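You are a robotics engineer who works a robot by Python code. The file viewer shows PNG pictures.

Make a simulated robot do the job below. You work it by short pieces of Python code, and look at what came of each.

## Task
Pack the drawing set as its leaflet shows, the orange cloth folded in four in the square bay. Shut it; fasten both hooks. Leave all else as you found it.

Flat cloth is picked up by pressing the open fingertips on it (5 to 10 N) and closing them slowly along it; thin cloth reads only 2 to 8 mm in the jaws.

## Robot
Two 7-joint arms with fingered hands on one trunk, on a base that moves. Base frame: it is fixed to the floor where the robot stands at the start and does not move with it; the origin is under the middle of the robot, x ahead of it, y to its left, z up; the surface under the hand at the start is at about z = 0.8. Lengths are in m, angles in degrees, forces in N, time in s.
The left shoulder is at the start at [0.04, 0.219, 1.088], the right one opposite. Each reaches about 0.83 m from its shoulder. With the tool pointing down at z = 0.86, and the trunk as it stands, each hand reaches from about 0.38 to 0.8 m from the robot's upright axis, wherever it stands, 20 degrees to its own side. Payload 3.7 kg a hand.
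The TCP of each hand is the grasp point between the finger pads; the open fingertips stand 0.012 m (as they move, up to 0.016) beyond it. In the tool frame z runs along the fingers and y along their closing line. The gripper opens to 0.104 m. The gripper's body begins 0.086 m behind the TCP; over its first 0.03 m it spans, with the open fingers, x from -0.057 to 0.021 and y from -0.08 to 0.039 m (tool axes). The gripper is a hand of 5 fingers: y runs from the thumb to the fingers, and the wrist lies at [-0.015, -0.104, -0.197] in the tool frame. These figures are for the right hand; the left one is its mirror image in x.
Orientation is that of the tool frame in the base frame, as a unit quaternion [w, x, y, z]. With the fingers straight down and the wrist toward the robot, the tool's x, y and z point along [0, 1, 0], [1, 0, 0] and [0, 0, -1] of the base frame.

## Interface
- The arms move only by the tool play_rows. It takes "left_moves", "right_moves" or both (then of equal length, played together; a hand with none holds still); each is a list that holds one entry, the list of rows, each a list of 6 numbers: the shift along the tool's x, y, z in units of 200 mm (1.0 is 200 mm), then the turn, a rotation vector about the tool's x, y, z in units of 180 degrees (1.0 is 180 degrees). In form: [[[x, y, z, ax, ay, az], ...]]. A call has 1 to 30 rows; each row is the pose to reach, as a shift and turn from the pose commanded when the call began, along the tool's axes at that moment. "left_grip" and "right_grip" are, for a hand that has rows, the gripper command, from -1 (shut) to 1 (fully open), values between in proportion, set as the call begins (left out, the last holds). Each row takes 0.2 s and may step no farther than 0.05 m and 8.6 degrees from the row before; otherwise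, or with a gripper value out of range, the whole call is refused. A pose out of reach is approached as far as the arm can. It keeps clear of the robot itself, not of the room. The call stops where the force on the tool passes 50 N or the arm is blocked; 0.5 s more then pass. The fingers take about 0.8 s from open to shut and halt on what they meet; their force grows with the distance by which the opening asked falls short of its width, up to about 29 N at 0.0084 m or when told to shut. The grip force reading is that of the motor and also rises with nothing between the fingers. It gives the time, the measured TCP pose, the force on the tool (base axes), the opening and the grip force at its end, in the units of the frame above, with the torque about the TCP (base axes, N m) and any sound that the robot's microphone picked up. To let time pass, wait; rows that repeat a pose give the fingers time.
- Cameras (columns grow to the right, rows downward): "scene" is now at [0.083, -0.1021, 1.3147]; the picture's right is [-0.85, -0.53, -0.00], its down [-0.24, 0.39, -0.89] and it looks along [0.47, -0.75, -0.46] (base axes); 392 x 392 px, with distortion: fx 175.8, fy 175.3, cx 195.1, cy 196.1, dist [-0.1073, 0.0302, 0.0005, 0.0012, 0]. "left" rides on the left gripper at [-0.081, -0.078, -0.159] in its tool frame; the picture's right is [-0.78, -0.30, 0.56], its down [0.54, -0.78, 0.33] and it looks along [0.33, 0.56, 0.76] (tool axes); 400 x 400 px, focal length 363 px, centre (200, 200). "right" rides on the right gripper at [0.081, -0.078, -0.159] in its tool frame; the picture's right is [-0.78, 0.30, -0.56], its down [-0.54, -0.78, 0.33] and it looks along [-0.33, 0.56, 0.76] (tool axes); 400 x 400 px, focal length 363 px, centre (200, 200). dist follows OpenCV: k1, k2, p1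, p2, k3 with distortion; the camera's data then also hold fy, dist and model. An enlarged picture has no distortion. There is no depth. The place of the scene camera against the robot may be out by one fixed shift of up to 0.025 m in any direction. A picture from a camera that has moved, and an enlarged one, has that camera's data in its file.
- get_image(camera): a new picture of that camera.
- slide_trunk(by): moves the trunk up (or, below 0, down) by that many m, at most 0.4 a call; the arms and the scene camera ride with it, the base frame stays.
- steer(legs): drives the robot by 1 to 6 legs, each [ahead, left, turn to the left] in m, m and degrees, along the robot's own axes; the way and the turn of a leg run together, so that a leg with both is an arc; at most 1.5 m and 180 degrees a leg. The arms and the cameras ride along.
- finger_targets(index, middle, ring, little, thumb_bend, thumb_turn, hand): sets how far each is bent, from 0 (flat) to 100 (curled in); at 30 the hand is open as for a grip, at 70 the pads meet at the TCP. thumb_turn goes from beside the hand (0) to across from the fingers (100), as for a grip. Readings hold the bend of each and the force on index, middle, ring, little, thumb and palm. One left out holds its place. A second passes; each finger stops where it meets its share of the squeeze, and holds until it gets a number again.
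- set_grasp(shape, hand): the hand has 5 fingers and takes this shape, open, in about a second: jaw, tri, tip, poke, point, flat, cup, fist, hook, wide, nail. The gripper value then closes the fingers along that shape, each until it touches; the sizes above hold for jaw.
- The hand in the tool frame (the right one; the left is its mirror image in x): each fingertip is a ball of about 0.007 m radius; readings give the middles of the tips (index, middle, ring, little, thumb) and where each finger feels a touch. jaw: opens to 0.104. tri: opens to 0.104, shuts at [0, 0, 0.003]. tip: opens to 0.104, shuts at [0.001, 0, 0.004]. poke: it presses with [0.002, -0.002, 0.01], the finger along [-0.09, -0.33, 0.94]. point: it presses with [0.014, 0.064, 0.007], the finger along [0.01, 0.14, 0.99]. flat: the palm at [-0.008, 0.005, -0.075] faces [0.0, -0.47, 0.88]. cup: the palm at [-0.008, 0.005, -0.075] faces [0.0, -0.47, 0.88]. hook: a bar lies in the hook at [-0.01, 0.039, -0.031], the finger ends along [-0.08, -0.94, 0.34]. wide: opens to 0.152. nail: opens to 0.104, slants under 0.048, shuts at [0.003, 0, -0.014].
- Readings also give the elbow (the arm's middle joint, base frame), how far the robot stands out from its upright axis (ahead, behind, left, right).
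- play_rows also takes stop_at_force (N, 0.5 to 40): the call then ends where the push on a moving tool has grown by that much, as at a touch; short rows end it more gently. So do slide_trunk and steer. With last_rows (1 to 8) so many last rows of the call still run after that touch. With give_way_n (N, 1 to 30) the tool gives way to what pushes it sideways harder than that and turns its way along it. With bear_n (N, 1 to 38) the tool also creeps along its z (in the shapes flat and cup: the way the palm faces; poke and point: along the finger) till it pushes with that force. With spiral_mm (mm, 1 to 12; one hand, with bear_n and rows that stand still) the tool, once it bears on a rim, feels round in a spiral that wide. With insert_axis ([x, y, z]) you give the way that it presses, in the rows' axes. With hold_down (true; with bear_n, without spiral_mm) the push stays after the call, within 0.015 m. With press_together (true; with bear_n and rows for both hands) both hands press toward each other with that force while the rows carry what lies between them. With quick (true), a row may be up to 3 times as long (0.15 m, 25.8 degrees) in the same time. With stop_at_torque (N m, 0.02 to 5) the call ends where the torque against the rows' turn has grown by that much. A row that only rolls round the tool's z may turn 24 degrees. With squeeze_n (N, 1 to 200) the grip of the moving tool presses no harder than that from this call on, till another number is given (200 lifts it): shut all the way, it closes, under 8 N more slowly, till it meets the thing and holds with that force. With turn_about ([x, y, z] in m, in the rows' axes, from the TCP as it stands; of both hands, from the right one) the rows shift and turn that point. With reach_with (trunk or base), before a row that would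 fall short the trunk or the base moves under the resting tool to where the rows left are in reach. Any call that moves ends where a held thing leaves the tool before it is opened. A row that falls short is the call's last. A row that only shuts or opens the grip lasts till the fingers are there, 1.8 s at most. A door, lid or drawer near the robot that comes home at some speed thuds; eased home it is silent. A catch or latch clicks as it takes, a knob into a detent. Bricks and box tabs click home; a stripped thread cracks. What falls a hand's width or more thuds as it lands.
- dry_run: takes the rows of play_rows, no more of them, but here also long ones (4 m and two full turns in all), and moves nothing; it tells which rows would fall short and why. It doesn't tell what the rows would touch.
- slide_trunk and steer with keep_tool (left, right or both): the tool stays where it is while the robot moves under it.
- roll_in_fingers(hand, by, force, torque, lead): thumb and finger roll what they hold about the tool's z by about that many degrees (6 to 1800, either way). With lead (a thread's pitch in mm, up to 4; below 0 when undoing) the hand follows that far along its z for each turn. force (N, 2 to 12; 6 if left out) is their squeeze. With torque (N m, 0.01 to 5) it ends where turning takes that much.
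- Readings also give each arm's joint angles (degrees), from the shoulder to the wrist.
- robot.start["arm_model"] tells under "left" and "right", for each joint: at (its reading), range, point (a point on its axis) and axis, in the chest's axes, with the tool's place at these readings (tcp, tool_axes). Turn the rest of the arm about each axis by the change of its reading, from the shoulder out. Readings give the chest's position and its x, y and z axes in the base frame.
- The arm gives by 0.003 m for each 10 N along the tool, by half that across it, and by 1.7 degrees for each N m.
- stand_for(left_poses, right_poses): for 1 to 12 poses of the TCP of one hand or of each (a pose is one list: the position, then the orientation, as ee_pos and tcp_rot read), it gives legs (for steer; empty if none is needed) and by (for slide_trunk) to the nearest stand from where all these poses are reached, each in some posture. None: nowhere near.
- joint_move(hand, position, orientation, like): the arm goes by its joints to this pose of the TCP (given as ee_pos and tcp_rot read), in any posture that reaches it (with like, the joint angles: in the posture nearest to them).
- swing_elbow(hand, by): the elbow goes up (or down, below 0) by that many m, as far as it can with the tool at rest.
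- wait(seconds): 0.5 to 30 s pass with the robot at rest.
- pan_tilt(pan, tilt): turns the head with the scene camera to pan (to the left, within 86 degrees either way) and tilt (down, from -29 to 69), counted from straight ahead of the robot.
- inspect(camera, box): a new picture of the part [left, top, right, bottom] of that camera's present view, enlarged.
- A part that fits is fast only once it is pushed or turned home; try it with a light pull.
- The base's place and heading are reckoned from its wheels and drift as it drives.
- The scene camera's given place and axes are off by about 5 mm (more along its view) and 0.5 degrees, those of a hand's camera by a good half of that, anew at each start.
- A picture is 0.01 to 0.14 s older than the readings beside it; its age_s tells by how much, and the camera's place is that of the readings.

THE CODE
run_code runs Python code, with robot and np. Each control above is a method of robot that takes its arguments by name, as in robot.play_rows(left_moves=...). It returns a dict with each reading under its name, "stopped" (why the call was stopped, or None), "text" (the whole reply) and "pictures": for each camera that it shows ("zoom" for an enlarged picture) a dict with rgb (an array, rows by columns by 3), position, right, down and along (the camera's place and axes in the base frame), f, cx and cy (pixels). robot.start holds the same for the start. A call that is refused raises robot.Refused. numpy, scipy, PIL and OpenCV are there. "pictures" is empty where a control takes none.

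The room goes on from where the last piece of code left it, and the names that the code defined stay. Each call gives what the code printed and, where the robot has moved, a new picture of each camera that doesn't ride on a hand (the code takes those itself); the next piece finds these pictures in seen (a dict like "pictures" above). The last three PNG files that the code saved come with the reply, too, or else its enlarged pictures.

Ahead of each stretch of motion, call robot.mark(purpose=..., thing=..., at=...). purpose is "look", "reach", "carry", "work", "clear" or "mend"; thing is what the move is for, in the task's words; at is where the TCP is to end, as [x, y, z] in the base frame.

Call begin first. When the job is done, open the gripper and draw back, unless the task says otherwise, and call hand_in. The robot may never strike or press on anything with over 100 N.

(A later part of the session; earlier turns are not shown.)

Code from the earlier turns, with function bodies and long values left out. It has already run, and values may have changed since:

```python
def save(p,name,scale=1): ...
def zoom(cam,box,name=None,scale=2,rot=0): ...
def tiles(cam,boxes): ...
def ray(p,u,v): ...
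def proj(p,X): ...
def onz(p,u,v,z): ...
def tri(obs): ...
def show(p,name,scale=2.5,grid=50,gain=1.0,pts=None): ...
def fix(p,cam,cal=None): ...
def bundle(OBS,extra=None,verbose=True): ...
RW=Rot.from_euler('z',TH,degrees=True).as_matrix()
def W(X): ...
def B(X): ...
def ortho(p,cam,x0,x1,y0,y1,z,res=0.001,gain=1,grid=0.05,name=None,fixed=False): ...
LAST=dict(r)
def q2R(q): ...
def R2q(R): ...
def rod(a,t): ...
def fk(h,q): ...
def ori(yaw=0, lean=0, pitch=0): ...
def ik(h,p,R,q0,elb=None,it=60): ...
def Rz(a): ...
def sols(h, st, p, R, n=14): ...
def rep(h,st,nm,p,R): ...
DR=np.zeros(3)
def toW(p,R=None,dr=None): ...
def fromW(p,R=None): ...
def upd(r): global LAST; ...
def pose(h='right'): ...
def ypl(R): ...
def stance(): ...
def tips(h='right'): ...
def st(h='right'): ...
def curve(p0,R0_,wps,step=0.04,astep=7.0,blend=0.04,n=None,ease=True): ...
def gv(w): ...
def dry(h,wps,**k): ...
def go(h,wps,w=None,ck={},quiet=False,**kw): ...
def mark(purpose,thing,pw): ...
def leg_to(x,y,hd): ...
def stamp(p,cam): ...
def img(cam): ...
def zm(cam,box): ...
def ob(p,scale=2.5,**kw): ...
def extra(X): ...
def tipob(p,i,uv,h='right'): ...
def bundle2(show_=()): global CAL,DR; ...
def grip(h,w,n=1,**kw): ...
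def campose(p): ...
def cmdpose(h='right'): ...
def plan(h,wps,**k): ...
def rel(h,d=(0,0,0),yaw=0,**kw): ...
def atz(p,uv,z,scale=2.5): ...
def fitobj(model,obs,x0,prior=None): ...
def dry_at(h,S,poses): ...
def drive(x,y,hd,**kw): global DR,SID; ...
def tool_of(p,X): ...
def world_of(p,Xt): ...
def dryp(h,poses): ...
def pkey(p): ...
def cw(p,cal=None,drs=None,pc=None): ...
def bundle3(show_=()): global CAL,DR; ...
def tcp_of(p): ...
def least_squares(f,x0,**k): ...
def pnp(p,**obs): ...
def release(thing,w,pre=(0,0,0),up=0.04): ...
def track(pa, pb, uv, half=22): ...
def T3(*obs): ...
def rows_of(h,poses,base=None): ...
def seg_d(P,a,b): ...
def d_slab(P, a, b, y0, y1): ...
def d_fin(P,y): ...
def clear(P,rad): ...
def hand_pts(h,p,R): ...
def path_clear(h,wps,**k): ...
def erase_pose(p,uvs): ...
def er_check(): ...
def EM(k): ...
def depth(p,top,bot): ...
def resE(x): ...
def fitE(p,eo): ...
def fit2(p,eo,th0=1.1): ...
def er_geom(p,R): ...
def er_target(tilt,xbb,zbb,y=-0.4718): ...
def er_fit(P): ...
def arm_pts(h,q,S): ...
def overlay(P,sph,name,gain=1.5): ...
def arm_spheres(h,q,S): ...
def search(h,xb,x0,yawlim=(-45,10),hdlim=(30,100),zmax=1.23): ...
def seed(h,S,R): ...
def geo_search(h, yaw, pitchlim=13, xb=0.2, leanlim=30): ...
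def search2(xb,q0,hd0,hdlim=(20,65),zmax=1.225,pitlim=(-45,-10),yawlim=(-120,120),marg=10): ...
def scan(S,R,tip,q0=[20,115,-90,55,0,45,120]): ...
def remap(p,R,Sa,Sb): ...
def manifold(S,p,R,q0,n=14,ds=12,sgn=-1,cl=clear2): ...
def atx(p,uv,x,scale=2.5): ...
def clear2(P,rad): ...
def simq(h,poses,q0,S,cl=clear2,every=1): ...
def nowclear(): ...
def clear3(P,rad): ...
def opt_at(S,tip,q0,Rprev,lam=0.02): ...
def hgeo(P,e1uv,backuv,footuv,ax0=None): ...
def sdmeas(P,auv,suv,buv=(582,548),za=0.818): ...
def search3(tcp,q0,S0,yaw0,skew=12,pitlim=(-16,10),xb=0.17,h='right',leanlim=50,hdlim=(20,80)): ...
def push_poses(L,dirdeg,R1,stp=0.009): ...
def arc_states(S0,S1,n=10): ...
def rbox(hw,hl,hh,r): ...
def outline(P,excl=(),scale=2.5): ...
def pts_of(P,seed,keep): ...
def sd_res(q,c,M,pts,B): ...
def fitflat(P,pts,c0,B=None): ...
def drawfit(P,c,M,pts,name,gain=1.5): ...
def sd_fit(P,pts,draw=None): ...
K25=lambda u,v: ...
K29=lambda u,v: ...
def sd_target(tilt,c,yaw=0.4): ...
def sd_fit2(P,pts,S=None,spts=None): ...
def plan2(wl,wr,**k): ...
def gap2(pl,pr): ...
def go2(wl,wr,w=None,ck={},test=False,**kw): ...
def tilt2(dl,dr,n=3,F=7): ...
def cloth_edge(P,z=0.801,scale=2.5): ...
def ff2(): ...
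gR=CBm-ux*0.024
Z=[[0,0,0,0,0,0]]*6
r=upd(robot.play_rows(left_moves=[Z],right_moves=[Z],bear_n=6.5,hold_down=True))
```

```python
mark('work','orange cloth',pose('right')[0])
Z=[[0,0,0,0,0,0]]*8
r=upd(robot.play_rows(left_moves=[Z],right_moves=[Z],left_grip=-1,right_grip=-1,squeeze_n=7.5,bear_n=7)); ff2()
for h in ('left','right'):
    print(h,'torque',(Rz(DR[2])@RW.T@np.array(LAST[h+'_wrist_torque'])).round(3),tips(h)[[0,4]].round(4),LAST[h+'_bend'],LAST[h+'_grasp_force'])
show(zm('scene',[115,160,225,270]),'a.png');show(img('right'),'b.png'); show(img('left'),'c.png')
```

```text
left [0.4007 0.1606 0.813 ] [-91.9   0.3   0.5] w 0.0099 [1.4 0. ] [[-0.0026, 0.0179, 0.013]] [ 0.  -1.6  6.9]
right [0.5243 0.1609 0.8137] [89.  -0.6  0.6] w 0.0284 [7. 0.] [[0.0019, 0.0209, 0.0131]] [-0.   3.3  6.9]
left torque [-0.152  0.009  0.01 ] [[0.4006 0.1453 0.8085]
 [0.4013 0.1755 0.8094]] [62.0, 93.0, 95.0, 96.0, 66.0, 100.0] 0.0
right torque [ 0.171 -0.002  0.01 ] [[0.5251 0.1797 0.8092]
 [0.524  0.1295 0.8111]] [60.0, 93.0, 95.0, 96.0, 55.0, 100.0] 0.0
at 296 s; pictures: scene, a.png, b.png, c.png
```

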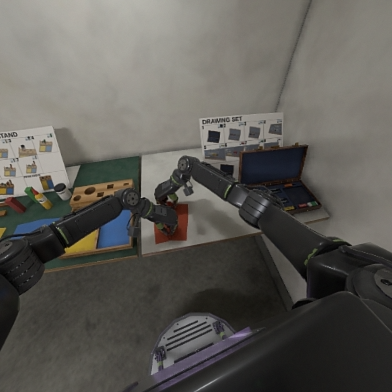

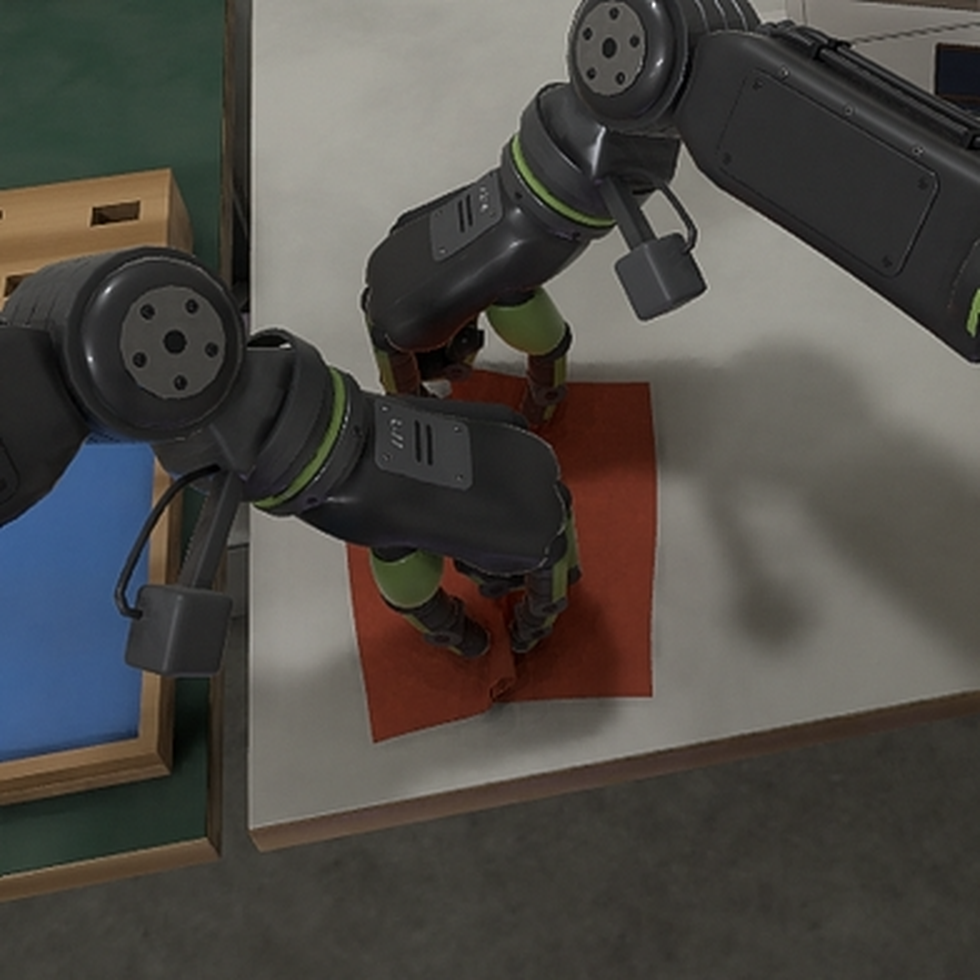

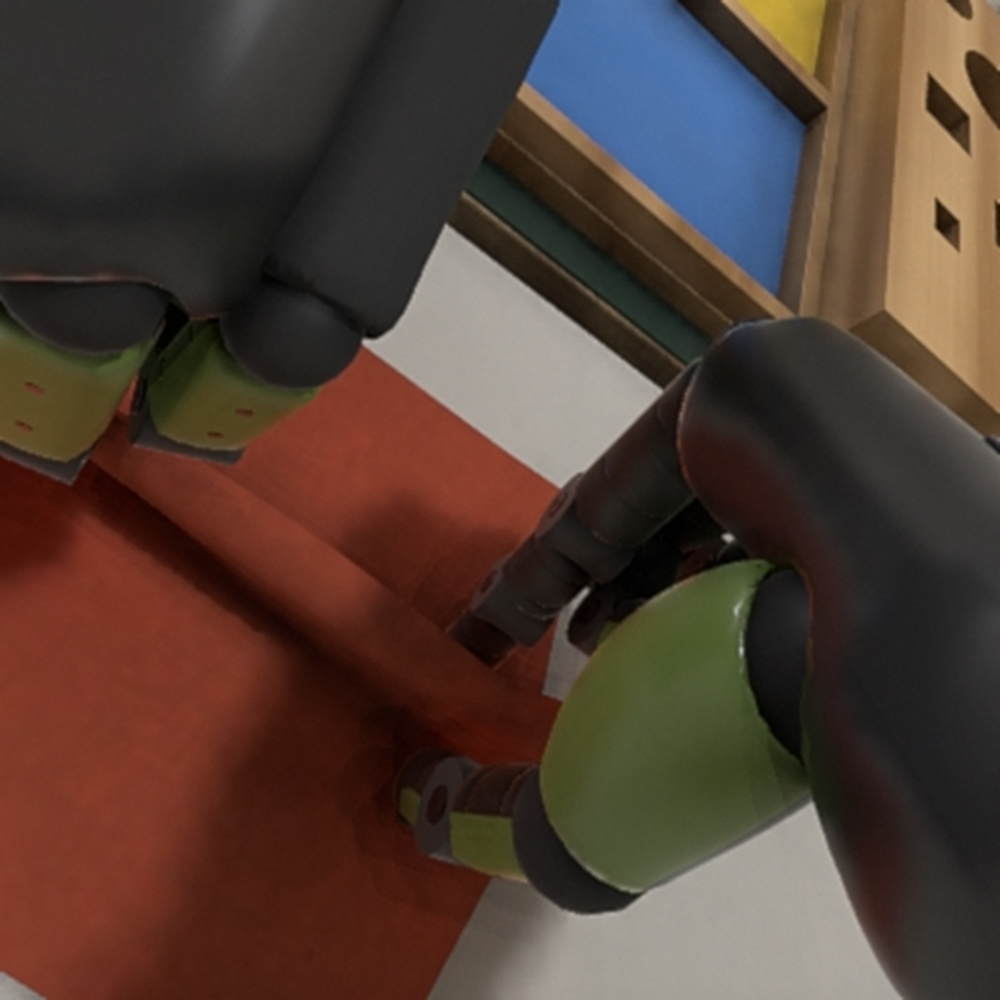

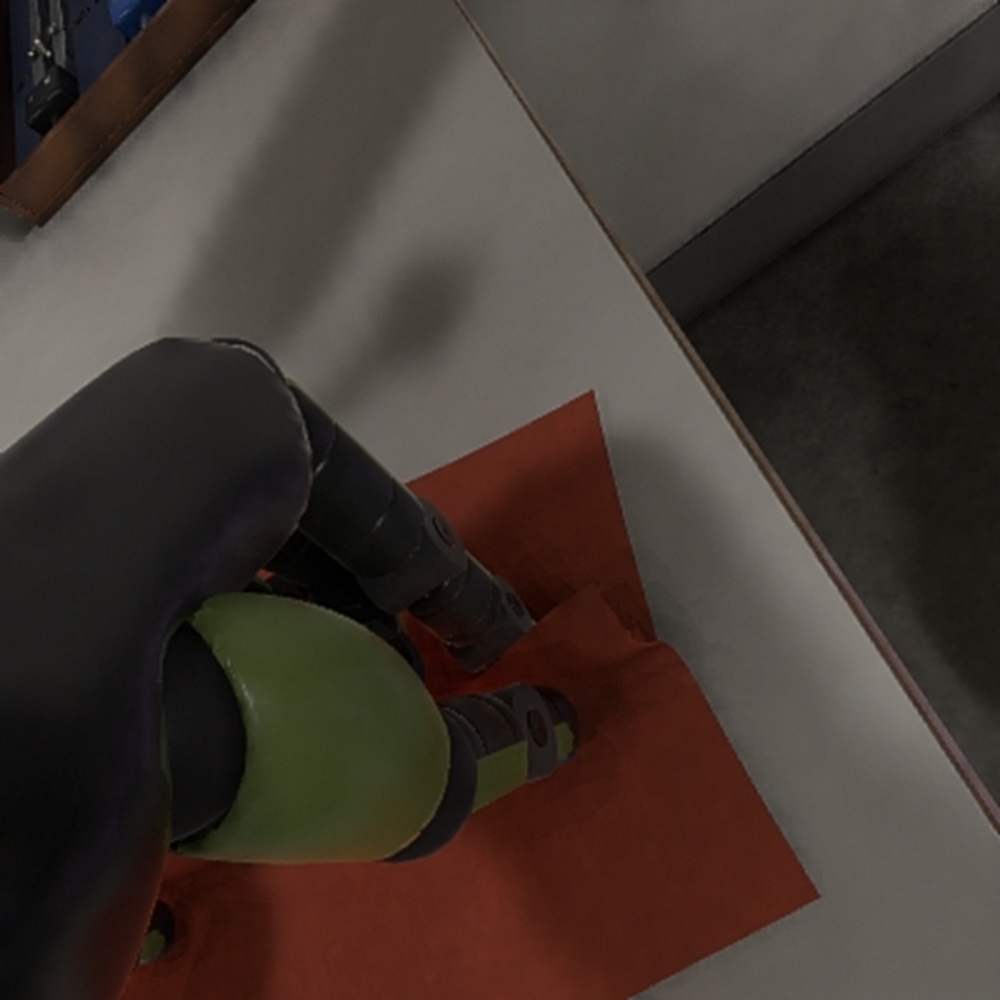

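```python
Z=[[0,0,0,0,0,0]]*5
r=upd(robot.play_rows(left_moves=[Z],right_moves=[Z],left_grip=-1,right_grip=-1,squeeze_n=20,bear_n=3)); ff2()
for h in ('left','right'):
    print(h,'torque',(Rz(DR[2])@RW.T@np.array(LAST[h+'_wrist_torque'])).round(3),tips(h)[[0,4]].round(4),LAST[h+'_bend'],LAST[h+'_grasp_force'])
show(zm('scene',[115,160,225,270]),'a.png');show(img('right'),'b.png'); show(img('left'),'c.png')
```

```text
left [0.4    0.1619 0.8124] [-91.8   0.6  -0.2] w 0.0 [0.  1.6] [[-0.0029, -0.0125, 0.0138]] [1.1 0.1 3. ]
right [0.5248 0.1569 0.8112] [89.  -0.7 -0. ] w 0.0001 [0.  0.6] [[0.0034, -0.0201, 0.0118]] [ 0.2 -1.2  3. ]
left torque [-0.005 -0.044 -0.01 ] [[0.398  0.1563 0.8069]
 [0.4009 0.1693 0.8082]] [66.0, 100.0, 100.0, 100.0, 70.0, 100.0] 19.8
right torque [-0.091 -0.012  0.   ] [[0.5213 0.1518 0.8106]
 [0.5246 0.1412 0.8098]] [73.0, 100.0, 100.0, 100.0, 62.0, 100.0] 19.6
at 297 s; pictures: scene, a.png, b.png, c.png
```

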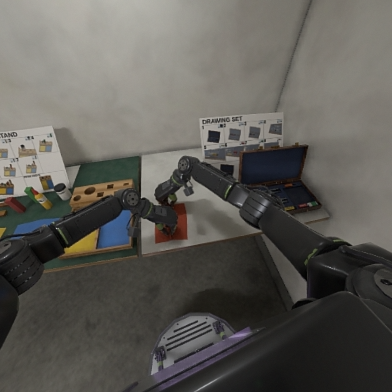

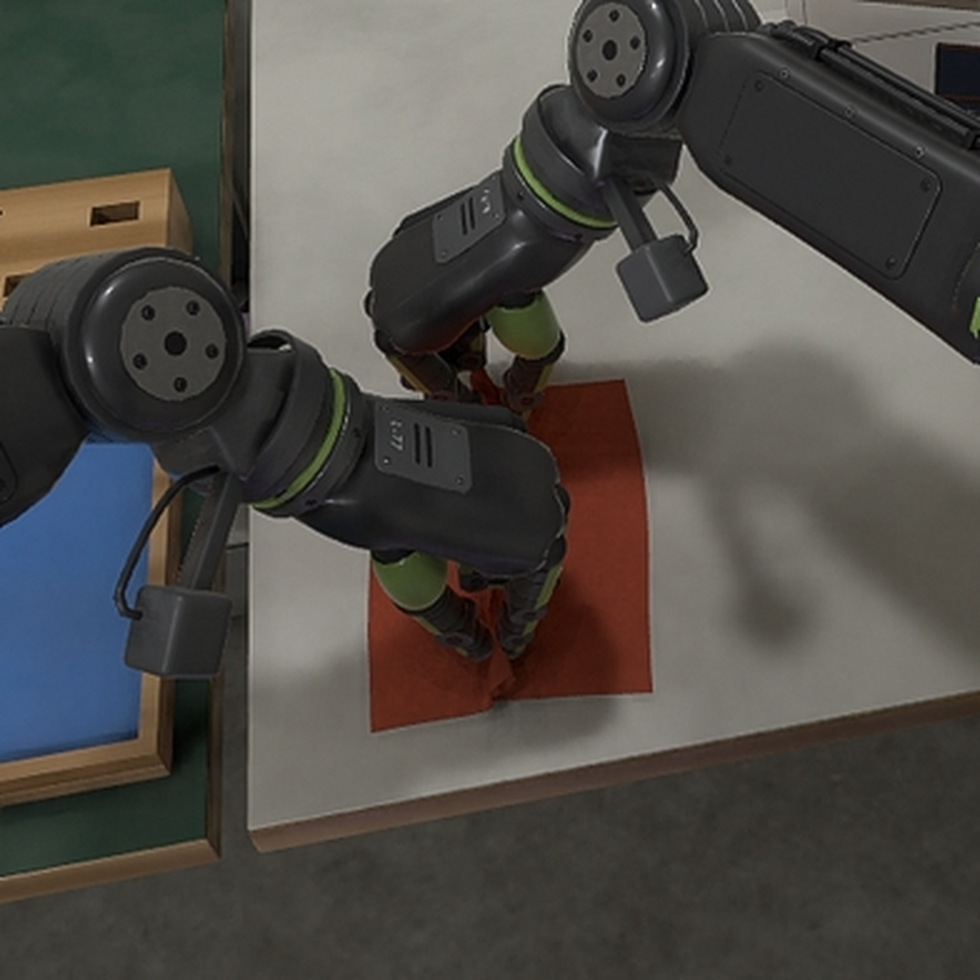

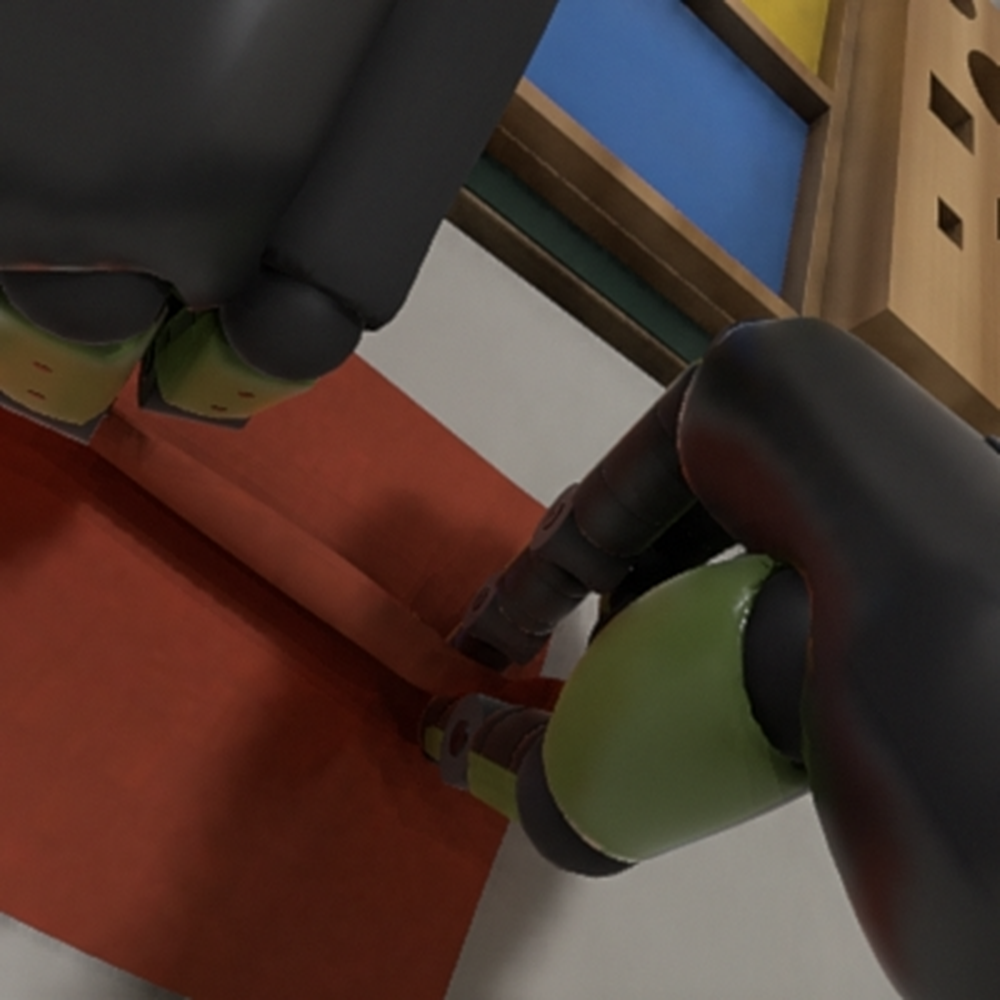

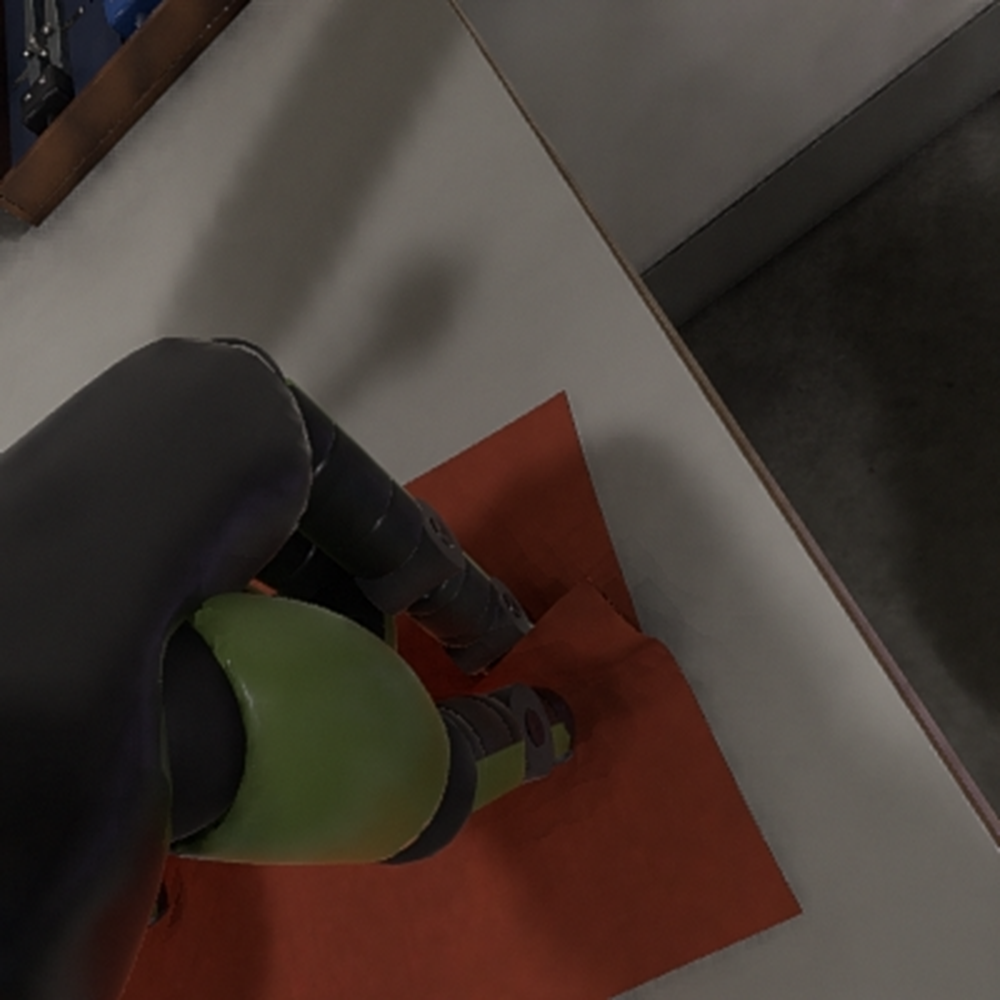

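```python
Ps=zm('scene',[115,160,225,270]);Pr=img('right');Pl=img('left')
for n,uv in dict(fl=(372,732),fr=(652,692),br=(625,380),mid=(648,530)).items(): print(n,atz(Ps,uv,0.801))
for n,uv in dict(fr=(567,391),fl=(802,912),rmid=(410,482),lmid=(612,999)).items(): print('L',n,atz(Pl,uv,0.801))
for n,uv in dict(l1=(358,355),l2=(545,512),r1=(0,915),r2=(190,999),b1=(447,999),b2=(510,822),b3=(545,660)).items(): print('R',n,atz(Pr,uv,0.801))
```

```text
fl [0.3712 0.2202 0.801 ]
fr [0.3655 0.0988 0.801 ]
br [0.5425 0.0823 0.801 ]
mid [0.4492 0.0862 0.801 ]
L fr [0.3652 0.1    0.801 ]
L fl [0.3714 0.221  0.801 ]
L rmid [0.4137 0.0926 0.801 ]
L lmid [0.4106 0.2204 0.801 ]
R l1 [0.4725 0.2145 0.801 ]
R l2 [0.5329 0.2063 0.801 ]
R r1 [0.4637 0.0831 0.801 ]
R r2 [0.4973 0.0813 0.801 ]
R b1 [0.5449 0.0957 0.801 ]
R b2 [0.5477 0.1317 0.801 ]
R b3 [0.545  0.1698 0.801 ]
at 297 s; pictures: 2150_zoom.png
```

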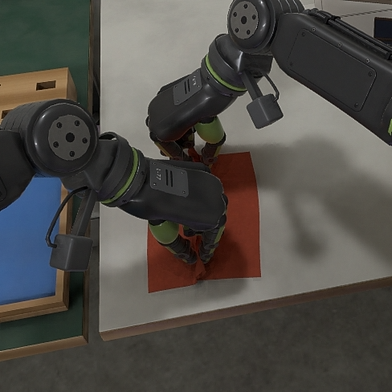

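```python
pl,Rl=pose('left');pr,Rr=pose('right')
print(cmdpose('left')[0],cmdpose('right')[0])
Rl2=ori(-90,0,0);Rr2=ori(90,0,0)
wl=[(pl+[0,-0.002,0.045],Rl),(np.array([0.400,0.150,0.880]),Rl2),(np.array([0.400,0.120,0.890]),Rl2)]
wr=[(pr+[0,0.002,0.045],Rr),(np.array([0.5255,0.158,0.880]),Rr2),(np.array([0.5255,0.131,0.890]),Rr2)]
mark('work','orange cloth',wr[-1][0])
r=go2(wl,wr,ck=dict(step=0.014,blend=0.02))
print(tips('left')[[0,4]],tips('right')[[0,4]])
show(zm('scene',[115,160,225,270]),'a.png');show(img('right'),'b.png'); show(img('left'),'c.png')
```

```text
[0.3998 0.1624 0.8108] [0.5236 0.1583 0.8097]
9 rows, hands gap 0.041 | every row is in reach
left 
t 299.9 stop None | left p [0.4001 0.1191 0.8885] ypl [-90.4  -0.1  -0.2] F [ 0.5 -0.8  0.9] w 0.0 gf 19.6 ff [0.0, 0.0, 0.0, 0.0, 0.0, 0.0]
   q [76.8, 10.3, -91.7, 74.4, 103.8, -54.0, -45.3] elbow [0.229 0.449 1.131] stance [-0.066  0.136 10.195  1.202]
   extra {"left joints allow a turn about the tool's z of": [60.0, -170.0], "right joints allow a turn about the tool's z of": [90.0, -30.0]}
t 299.9 stop None | right p [0.5257 0.1305 0.8926] ypl [90.  -0.3 -0.1] F [ 0.1 -0.5 -0.4] w 0.0001 gf 19.8 ff [0.1, 0.1, 0.1, 0.1, 0.0, 0.1]
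   q [59.5, 21.7, -48.2, 60.3, 81.2, -76.8, -56.1] elbow [ 0.286 -0.128  1.063] stance [-0.066  0.136 10.195  1.202]
   extra {"left joints allow a turn about the tool's z of": [60.0, -170.0], "right joints allow a turn about the tool's z of": [90.0, -30.0]}
[[0.3983 0.1134 0.883 ]
 [0.4009 0.1265 0.8843]] [[0.5223 0.1253 0.892 ]
 [0.5258 0.1148 0.8912]]
at 302 s; pictures: scene, a.png, b.png, c.png
```

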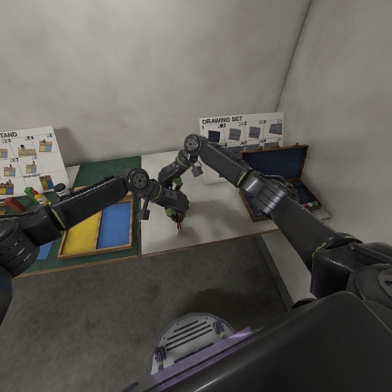

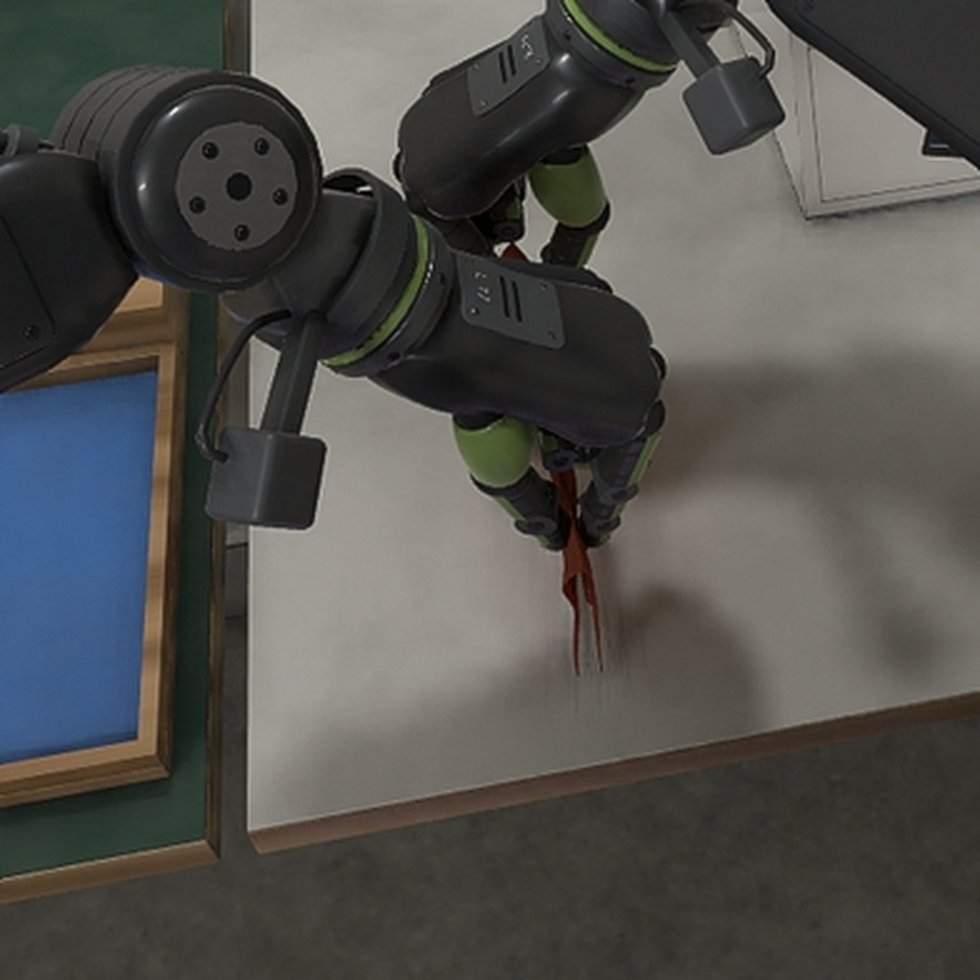

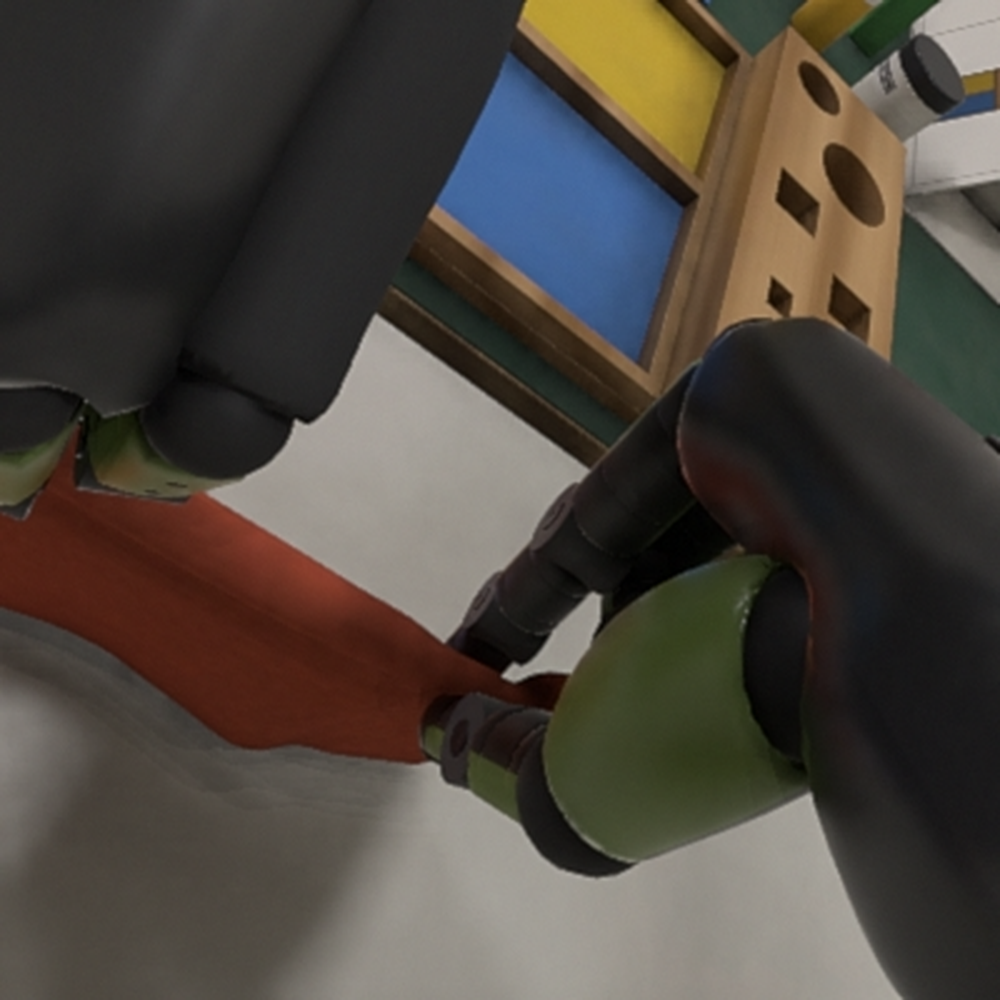

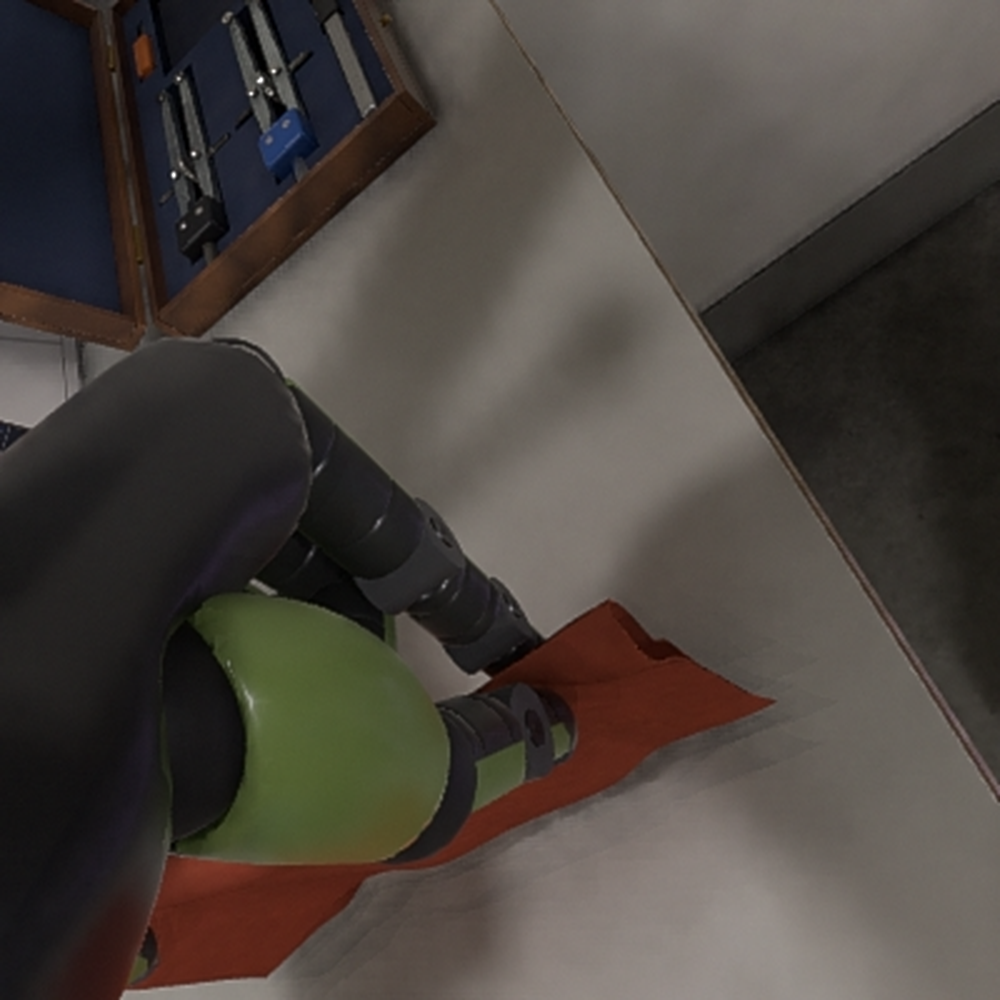

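```python
Ps=zm('scene',[115,160,225,270]);Pr=img('right')
for z in (0.80,0.82,0.84,0.86): print(z,'block near corner',atz(Pr,(700,375),z),atz(Ps,(186,290),z),' tray corner',atz(Pr,(655,395),z),atz(Ps,(183,345),z))
def laypath(y0,pit):
    Y=np.array([0,0.022,0.048,0.072,0.092])+y0; Hh=np.array([0.072,0.060,0.047,0.029,0.0125]); PT=np.array([0,0.1,0.35,0.7,1])*pit
    wl=[];wr=[]
    ol=np.mean(np.array(LAST['left_fingertips'])[[0,4]],0);orr=np.mean(np.array(LAST['right_fingertips'])[[0,4]],0)
    for y,hh,pt in zip(Y,Hh,PT):
        A=ori(-90,0,pt);B=ori(90,0,-pt)
        wl.append((np.array([0.3995,y,0.8002+hh])-A@ol,A));wr.append((np.array([0.5245,y,0.8002+hh+0.002])-B@orr,B))
    return wl,wr
for y0 in (0.12,0.085):
  for pit in (20,30):
    wl,wr=laypath(y0,pit);print(y0,pit,wl[-1][0],wr[-1][0]);go2(wl,wr,ck=dict(step=0.012,blend=0.015),test=True)
```

```text
0.8 block near corner [0.6302 0.3591 0.8   ] [0.6545 0.3068 0.8   ]  tray corner [0.6092 0.3293 0.8   ] [0.6142 0.3072 0.8   ]
0.82 block near corner [0.6156 0.3347 0.82  ] [0.6345 0.301  0.82  ]  tray corner [0.5963 0.3073 0.82  ] [0.5955 0.3013 0.82  ]
0.84 block near corner [0.601  0.3104 0.84  ] [0.6144 0.2952 0.84  ]  tray corner [0.5833 0.2853 0.84  ] [0.5768 0.2955 0.84  ]
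0.86 block near corner [0.5865 0.286  0.86  ] [0.5944 0.2894 0.86  ]  tray corner [0.5704 0.2633 0.86  ] [0.5582 0.2897 0.86  ]
0.12 20 [0.4001 0.2129 0.8175] [0.5262 0.2222 0.8121]
13 rows, hands gap 0.041 | right hand would fall short: row 13 (row 13: the arm is stretched; short by 0.004 m and 1.0 degrees; the last pose is in reach with the trunk moved by -0.05 m; with reach_with the robot looks for a place from which the rows are in reach)
left 
0.12 30 [0.4001 0.2137 0.8173] [0.5262 0.2215 0.8103]
13 rows, hands gap 0.041 | right hand would fall short: row 11, 12, 13 (row 11: joint 4 at its end (1 is at the shoulder); short by 0.007 m and 2.0 degrees; the last pose is in reach with the trunk moved by -0.15 m; with reach_with the robot looks for a place from which the rows are in reach)
left 
0.085 20 [0.4001 0.1779 0.8175] [0.5262 0.1872 0.8121]
14 rows, hands gap 0.041 | every row is in reach
left 
0.085 30 [0.4001 0.1787 0.8173] [0.5262 0.1865 0.8103]
15 rows, hands gap 0.041 | right hand would fall short: row 15 (row 15: the arm is stretched; short by 0.005 m and 1.0 degrees; the last pose is in reach with the trunk moved by -0.05 m; with reach_with the robot looks for a place from which the rows are in reach)
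left
at 305 s; pictures: scene, 2183_zoom.png
```

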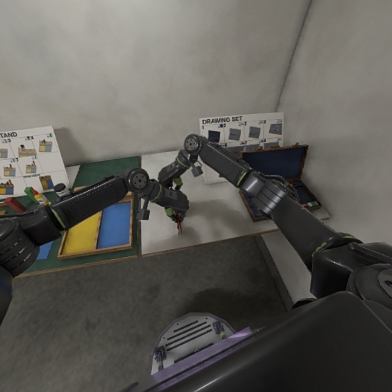

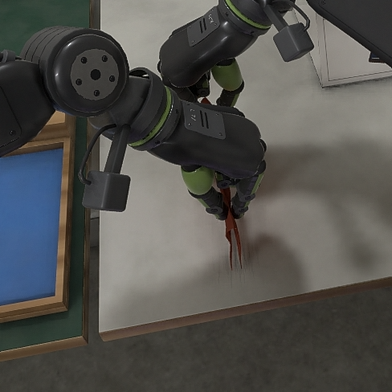

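```python
wl,wr=laypath(0.072,25)
wl=[(np.array([0.400,0.070,0.886]),ori(-90))]+wl; wr=[(np.array([0.5255,0.080,0.884]),ori(90))]+wr
mark('work','orange cloth',wr[-1][0])
r=go2(wl,wr,ck=dict(step=0.012,blend=0.012))
print(tips('left')[[0,4]],tips('right')[[0,4]])
show(zm('scene',[125,165,225,265]),'a.png');show(img('right'),'b.png'); show(img('left'),'c.png')
```

```text
16 rows, hands gap 0.041 | every row is in reach
left 
t 309.6 stop None | left p [0.402  0.1649 0.8176] ypl [-90.   -0.1  24.8] F [-0.4  0.8 -1. ] w 0.0 gf 20.0 ff [0.0, 0.0, 0.0, 0.0, 0.0, 0.1]
   q [54.3, 18.5, -74.6, 63.5, 122.4, -54.4, -85.4] elbow [0.169 0.484 1.027] stance [-0.066  0.136 10.195  1.202]
   extra {"left joints allow a turn about the tool's z of": [60.0, -30.0], "right joints allow a turn about the tool's z of": [90.0, 0.0]}
t 309.6 stop None | right p [0.5274 0.1753 0.8108] ypl [ 89.9  -0.2 -25. ] F [-0.1  0.5 -0.4] w 0.0001 gf 19.6 ff [0.0, 0.1, 0.0, 0.0, 0.0, 0.0]
   q [67.1, -1.7, -61.7, 27.8, 64.4, -75.2, -55.6] elbow [0.294 0.005 1.088] stance [-0.066  0.136 10.195  1.202]
   extra {"left joints allow a turn about the tool's z of": [60.0, -30.0], "right joints allow a turn about the tool's z of": [90.0, 0.0]}
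[[0.4002 0.1574 0.815 ]
 [0.403  0.1687 0.811 ]] [[0.524  0.1717 0.8112]
 [0.5278 0.1601 0.8157]]
at 310 s; pictures: scene, a.png, b.png, c.png
```

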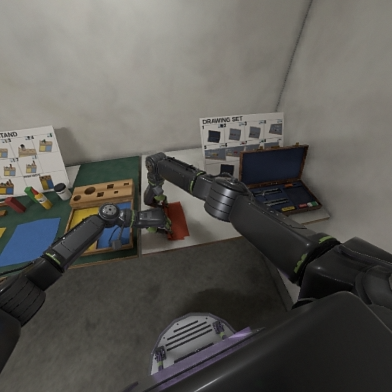

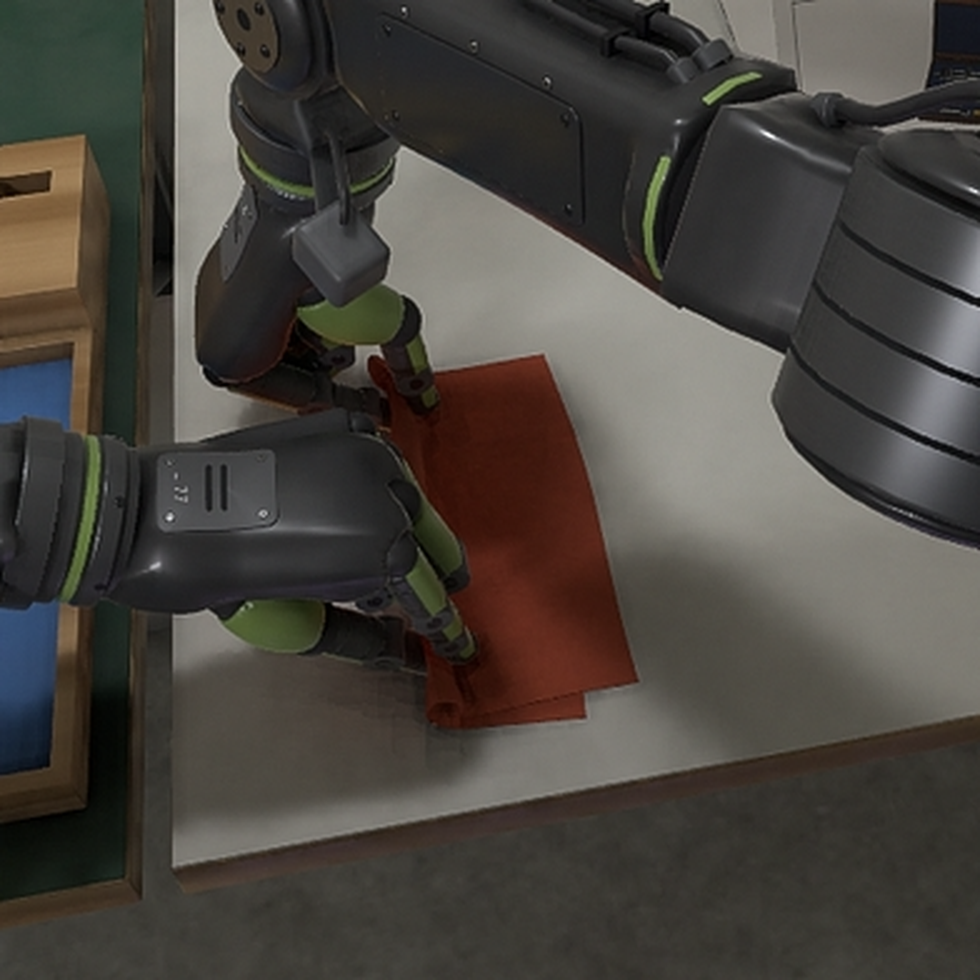

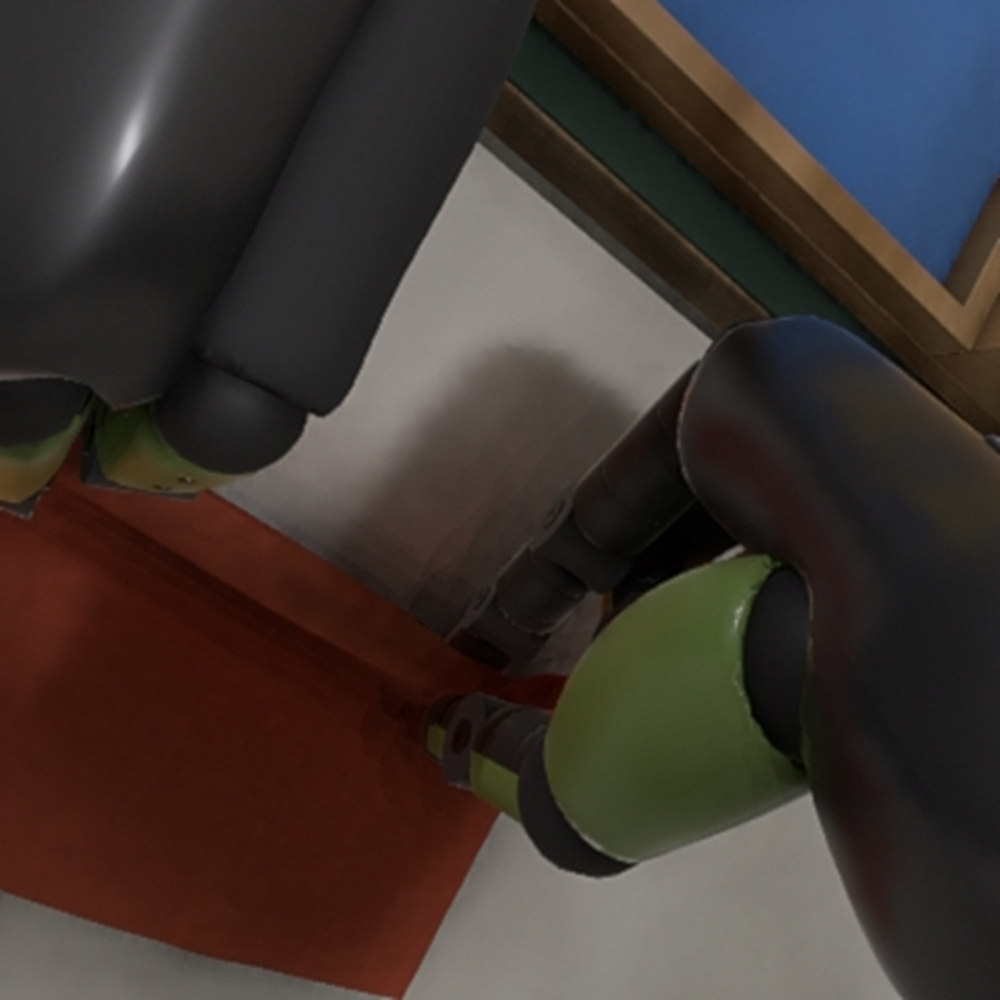

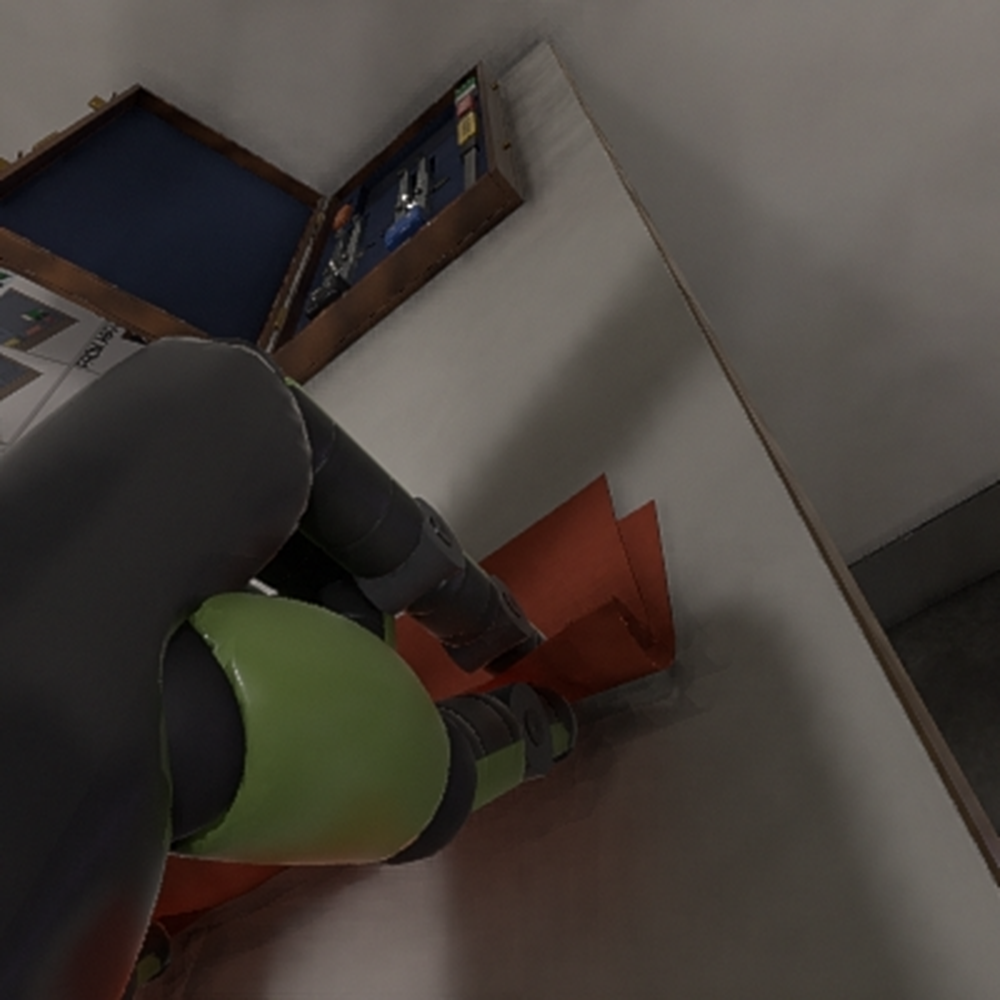

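```python
pl,Rl=pose('left');pr,Rr=pose('right')
wl=[(pl+[0,0.008,0.005],ori(-90,0,22)),(pl+[0,0.028,0.010],ori(-90,0,12)),(pl+[0,0.045,0.022],ori(-90,0,4)),(pl+[0,0.05,0.05],ori(-90,0,0))]
wr=[(pr+[0,0.006,0.007],ori(90,0,-20)),(pr+[0,0.024,0.015],ori(90,0,-10)),(pr+[0,0.038,0.028],ori(90,0,-2)),(pr+[0,0.04,0.056],ori(90,0,0))]
mark('clear','orange cloth',wr[-1][0])
r=go2(wl,wr,w=0.028,ck=dict(step=0.011,blend=0.008))
show(zm('scene',[135,175,215,255]),'a.png');show(img('right'),'b.png'); show(img('left'),'c.png')
```

```text
9 rows, hands gap 0.041 | every row is in reach
left 
t 312.2 stop None | left p [0.4029 0.2166 0.8676] ypl [-89.9  -0.1   0.1] F [-0.   0.3 -0.2] w 0.0297 gf 0.0 ff [0.0, 0.0, 0.0, 0.0, 0.1, 0.0]
   q [72.7, 22.9, -88.6, 77.7, 105.5, -56.8, -55.6] elbow [0.198 0.511 1.114] stance [-0.066  0.136 10.195  1.204]
   extra {"left joints allow a turn about the tool's z of": [90.0, -190.0], "right joints allow a turn about the tool's z of": [100.0, -10.0]}
t 312.2 stop None | right p [0.5268 0.214  0.8676] ypl [90.1 -0.1  0.1] F [0.2 0.1 0. ] w 0.0294 gf 0.2 ff [0.1, 0.0, 0.0, 0.0, 0.1, 0.0]
   q [62.4, 9.3, -52.7, 47.1, 79.2, -70.1, -57.2] elbow [ 0.297 -0.059  1.07 ] stance [-0.066  0.136 10.195  1.204]
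   extra {"left joints allow a turn about the tool's z of": [90.0, -190.0], "right joints allow a turn about the tool's z of": [100.0, -10.0]}
at 312 s; pictures: scene, a.png, b.png, c.png
```

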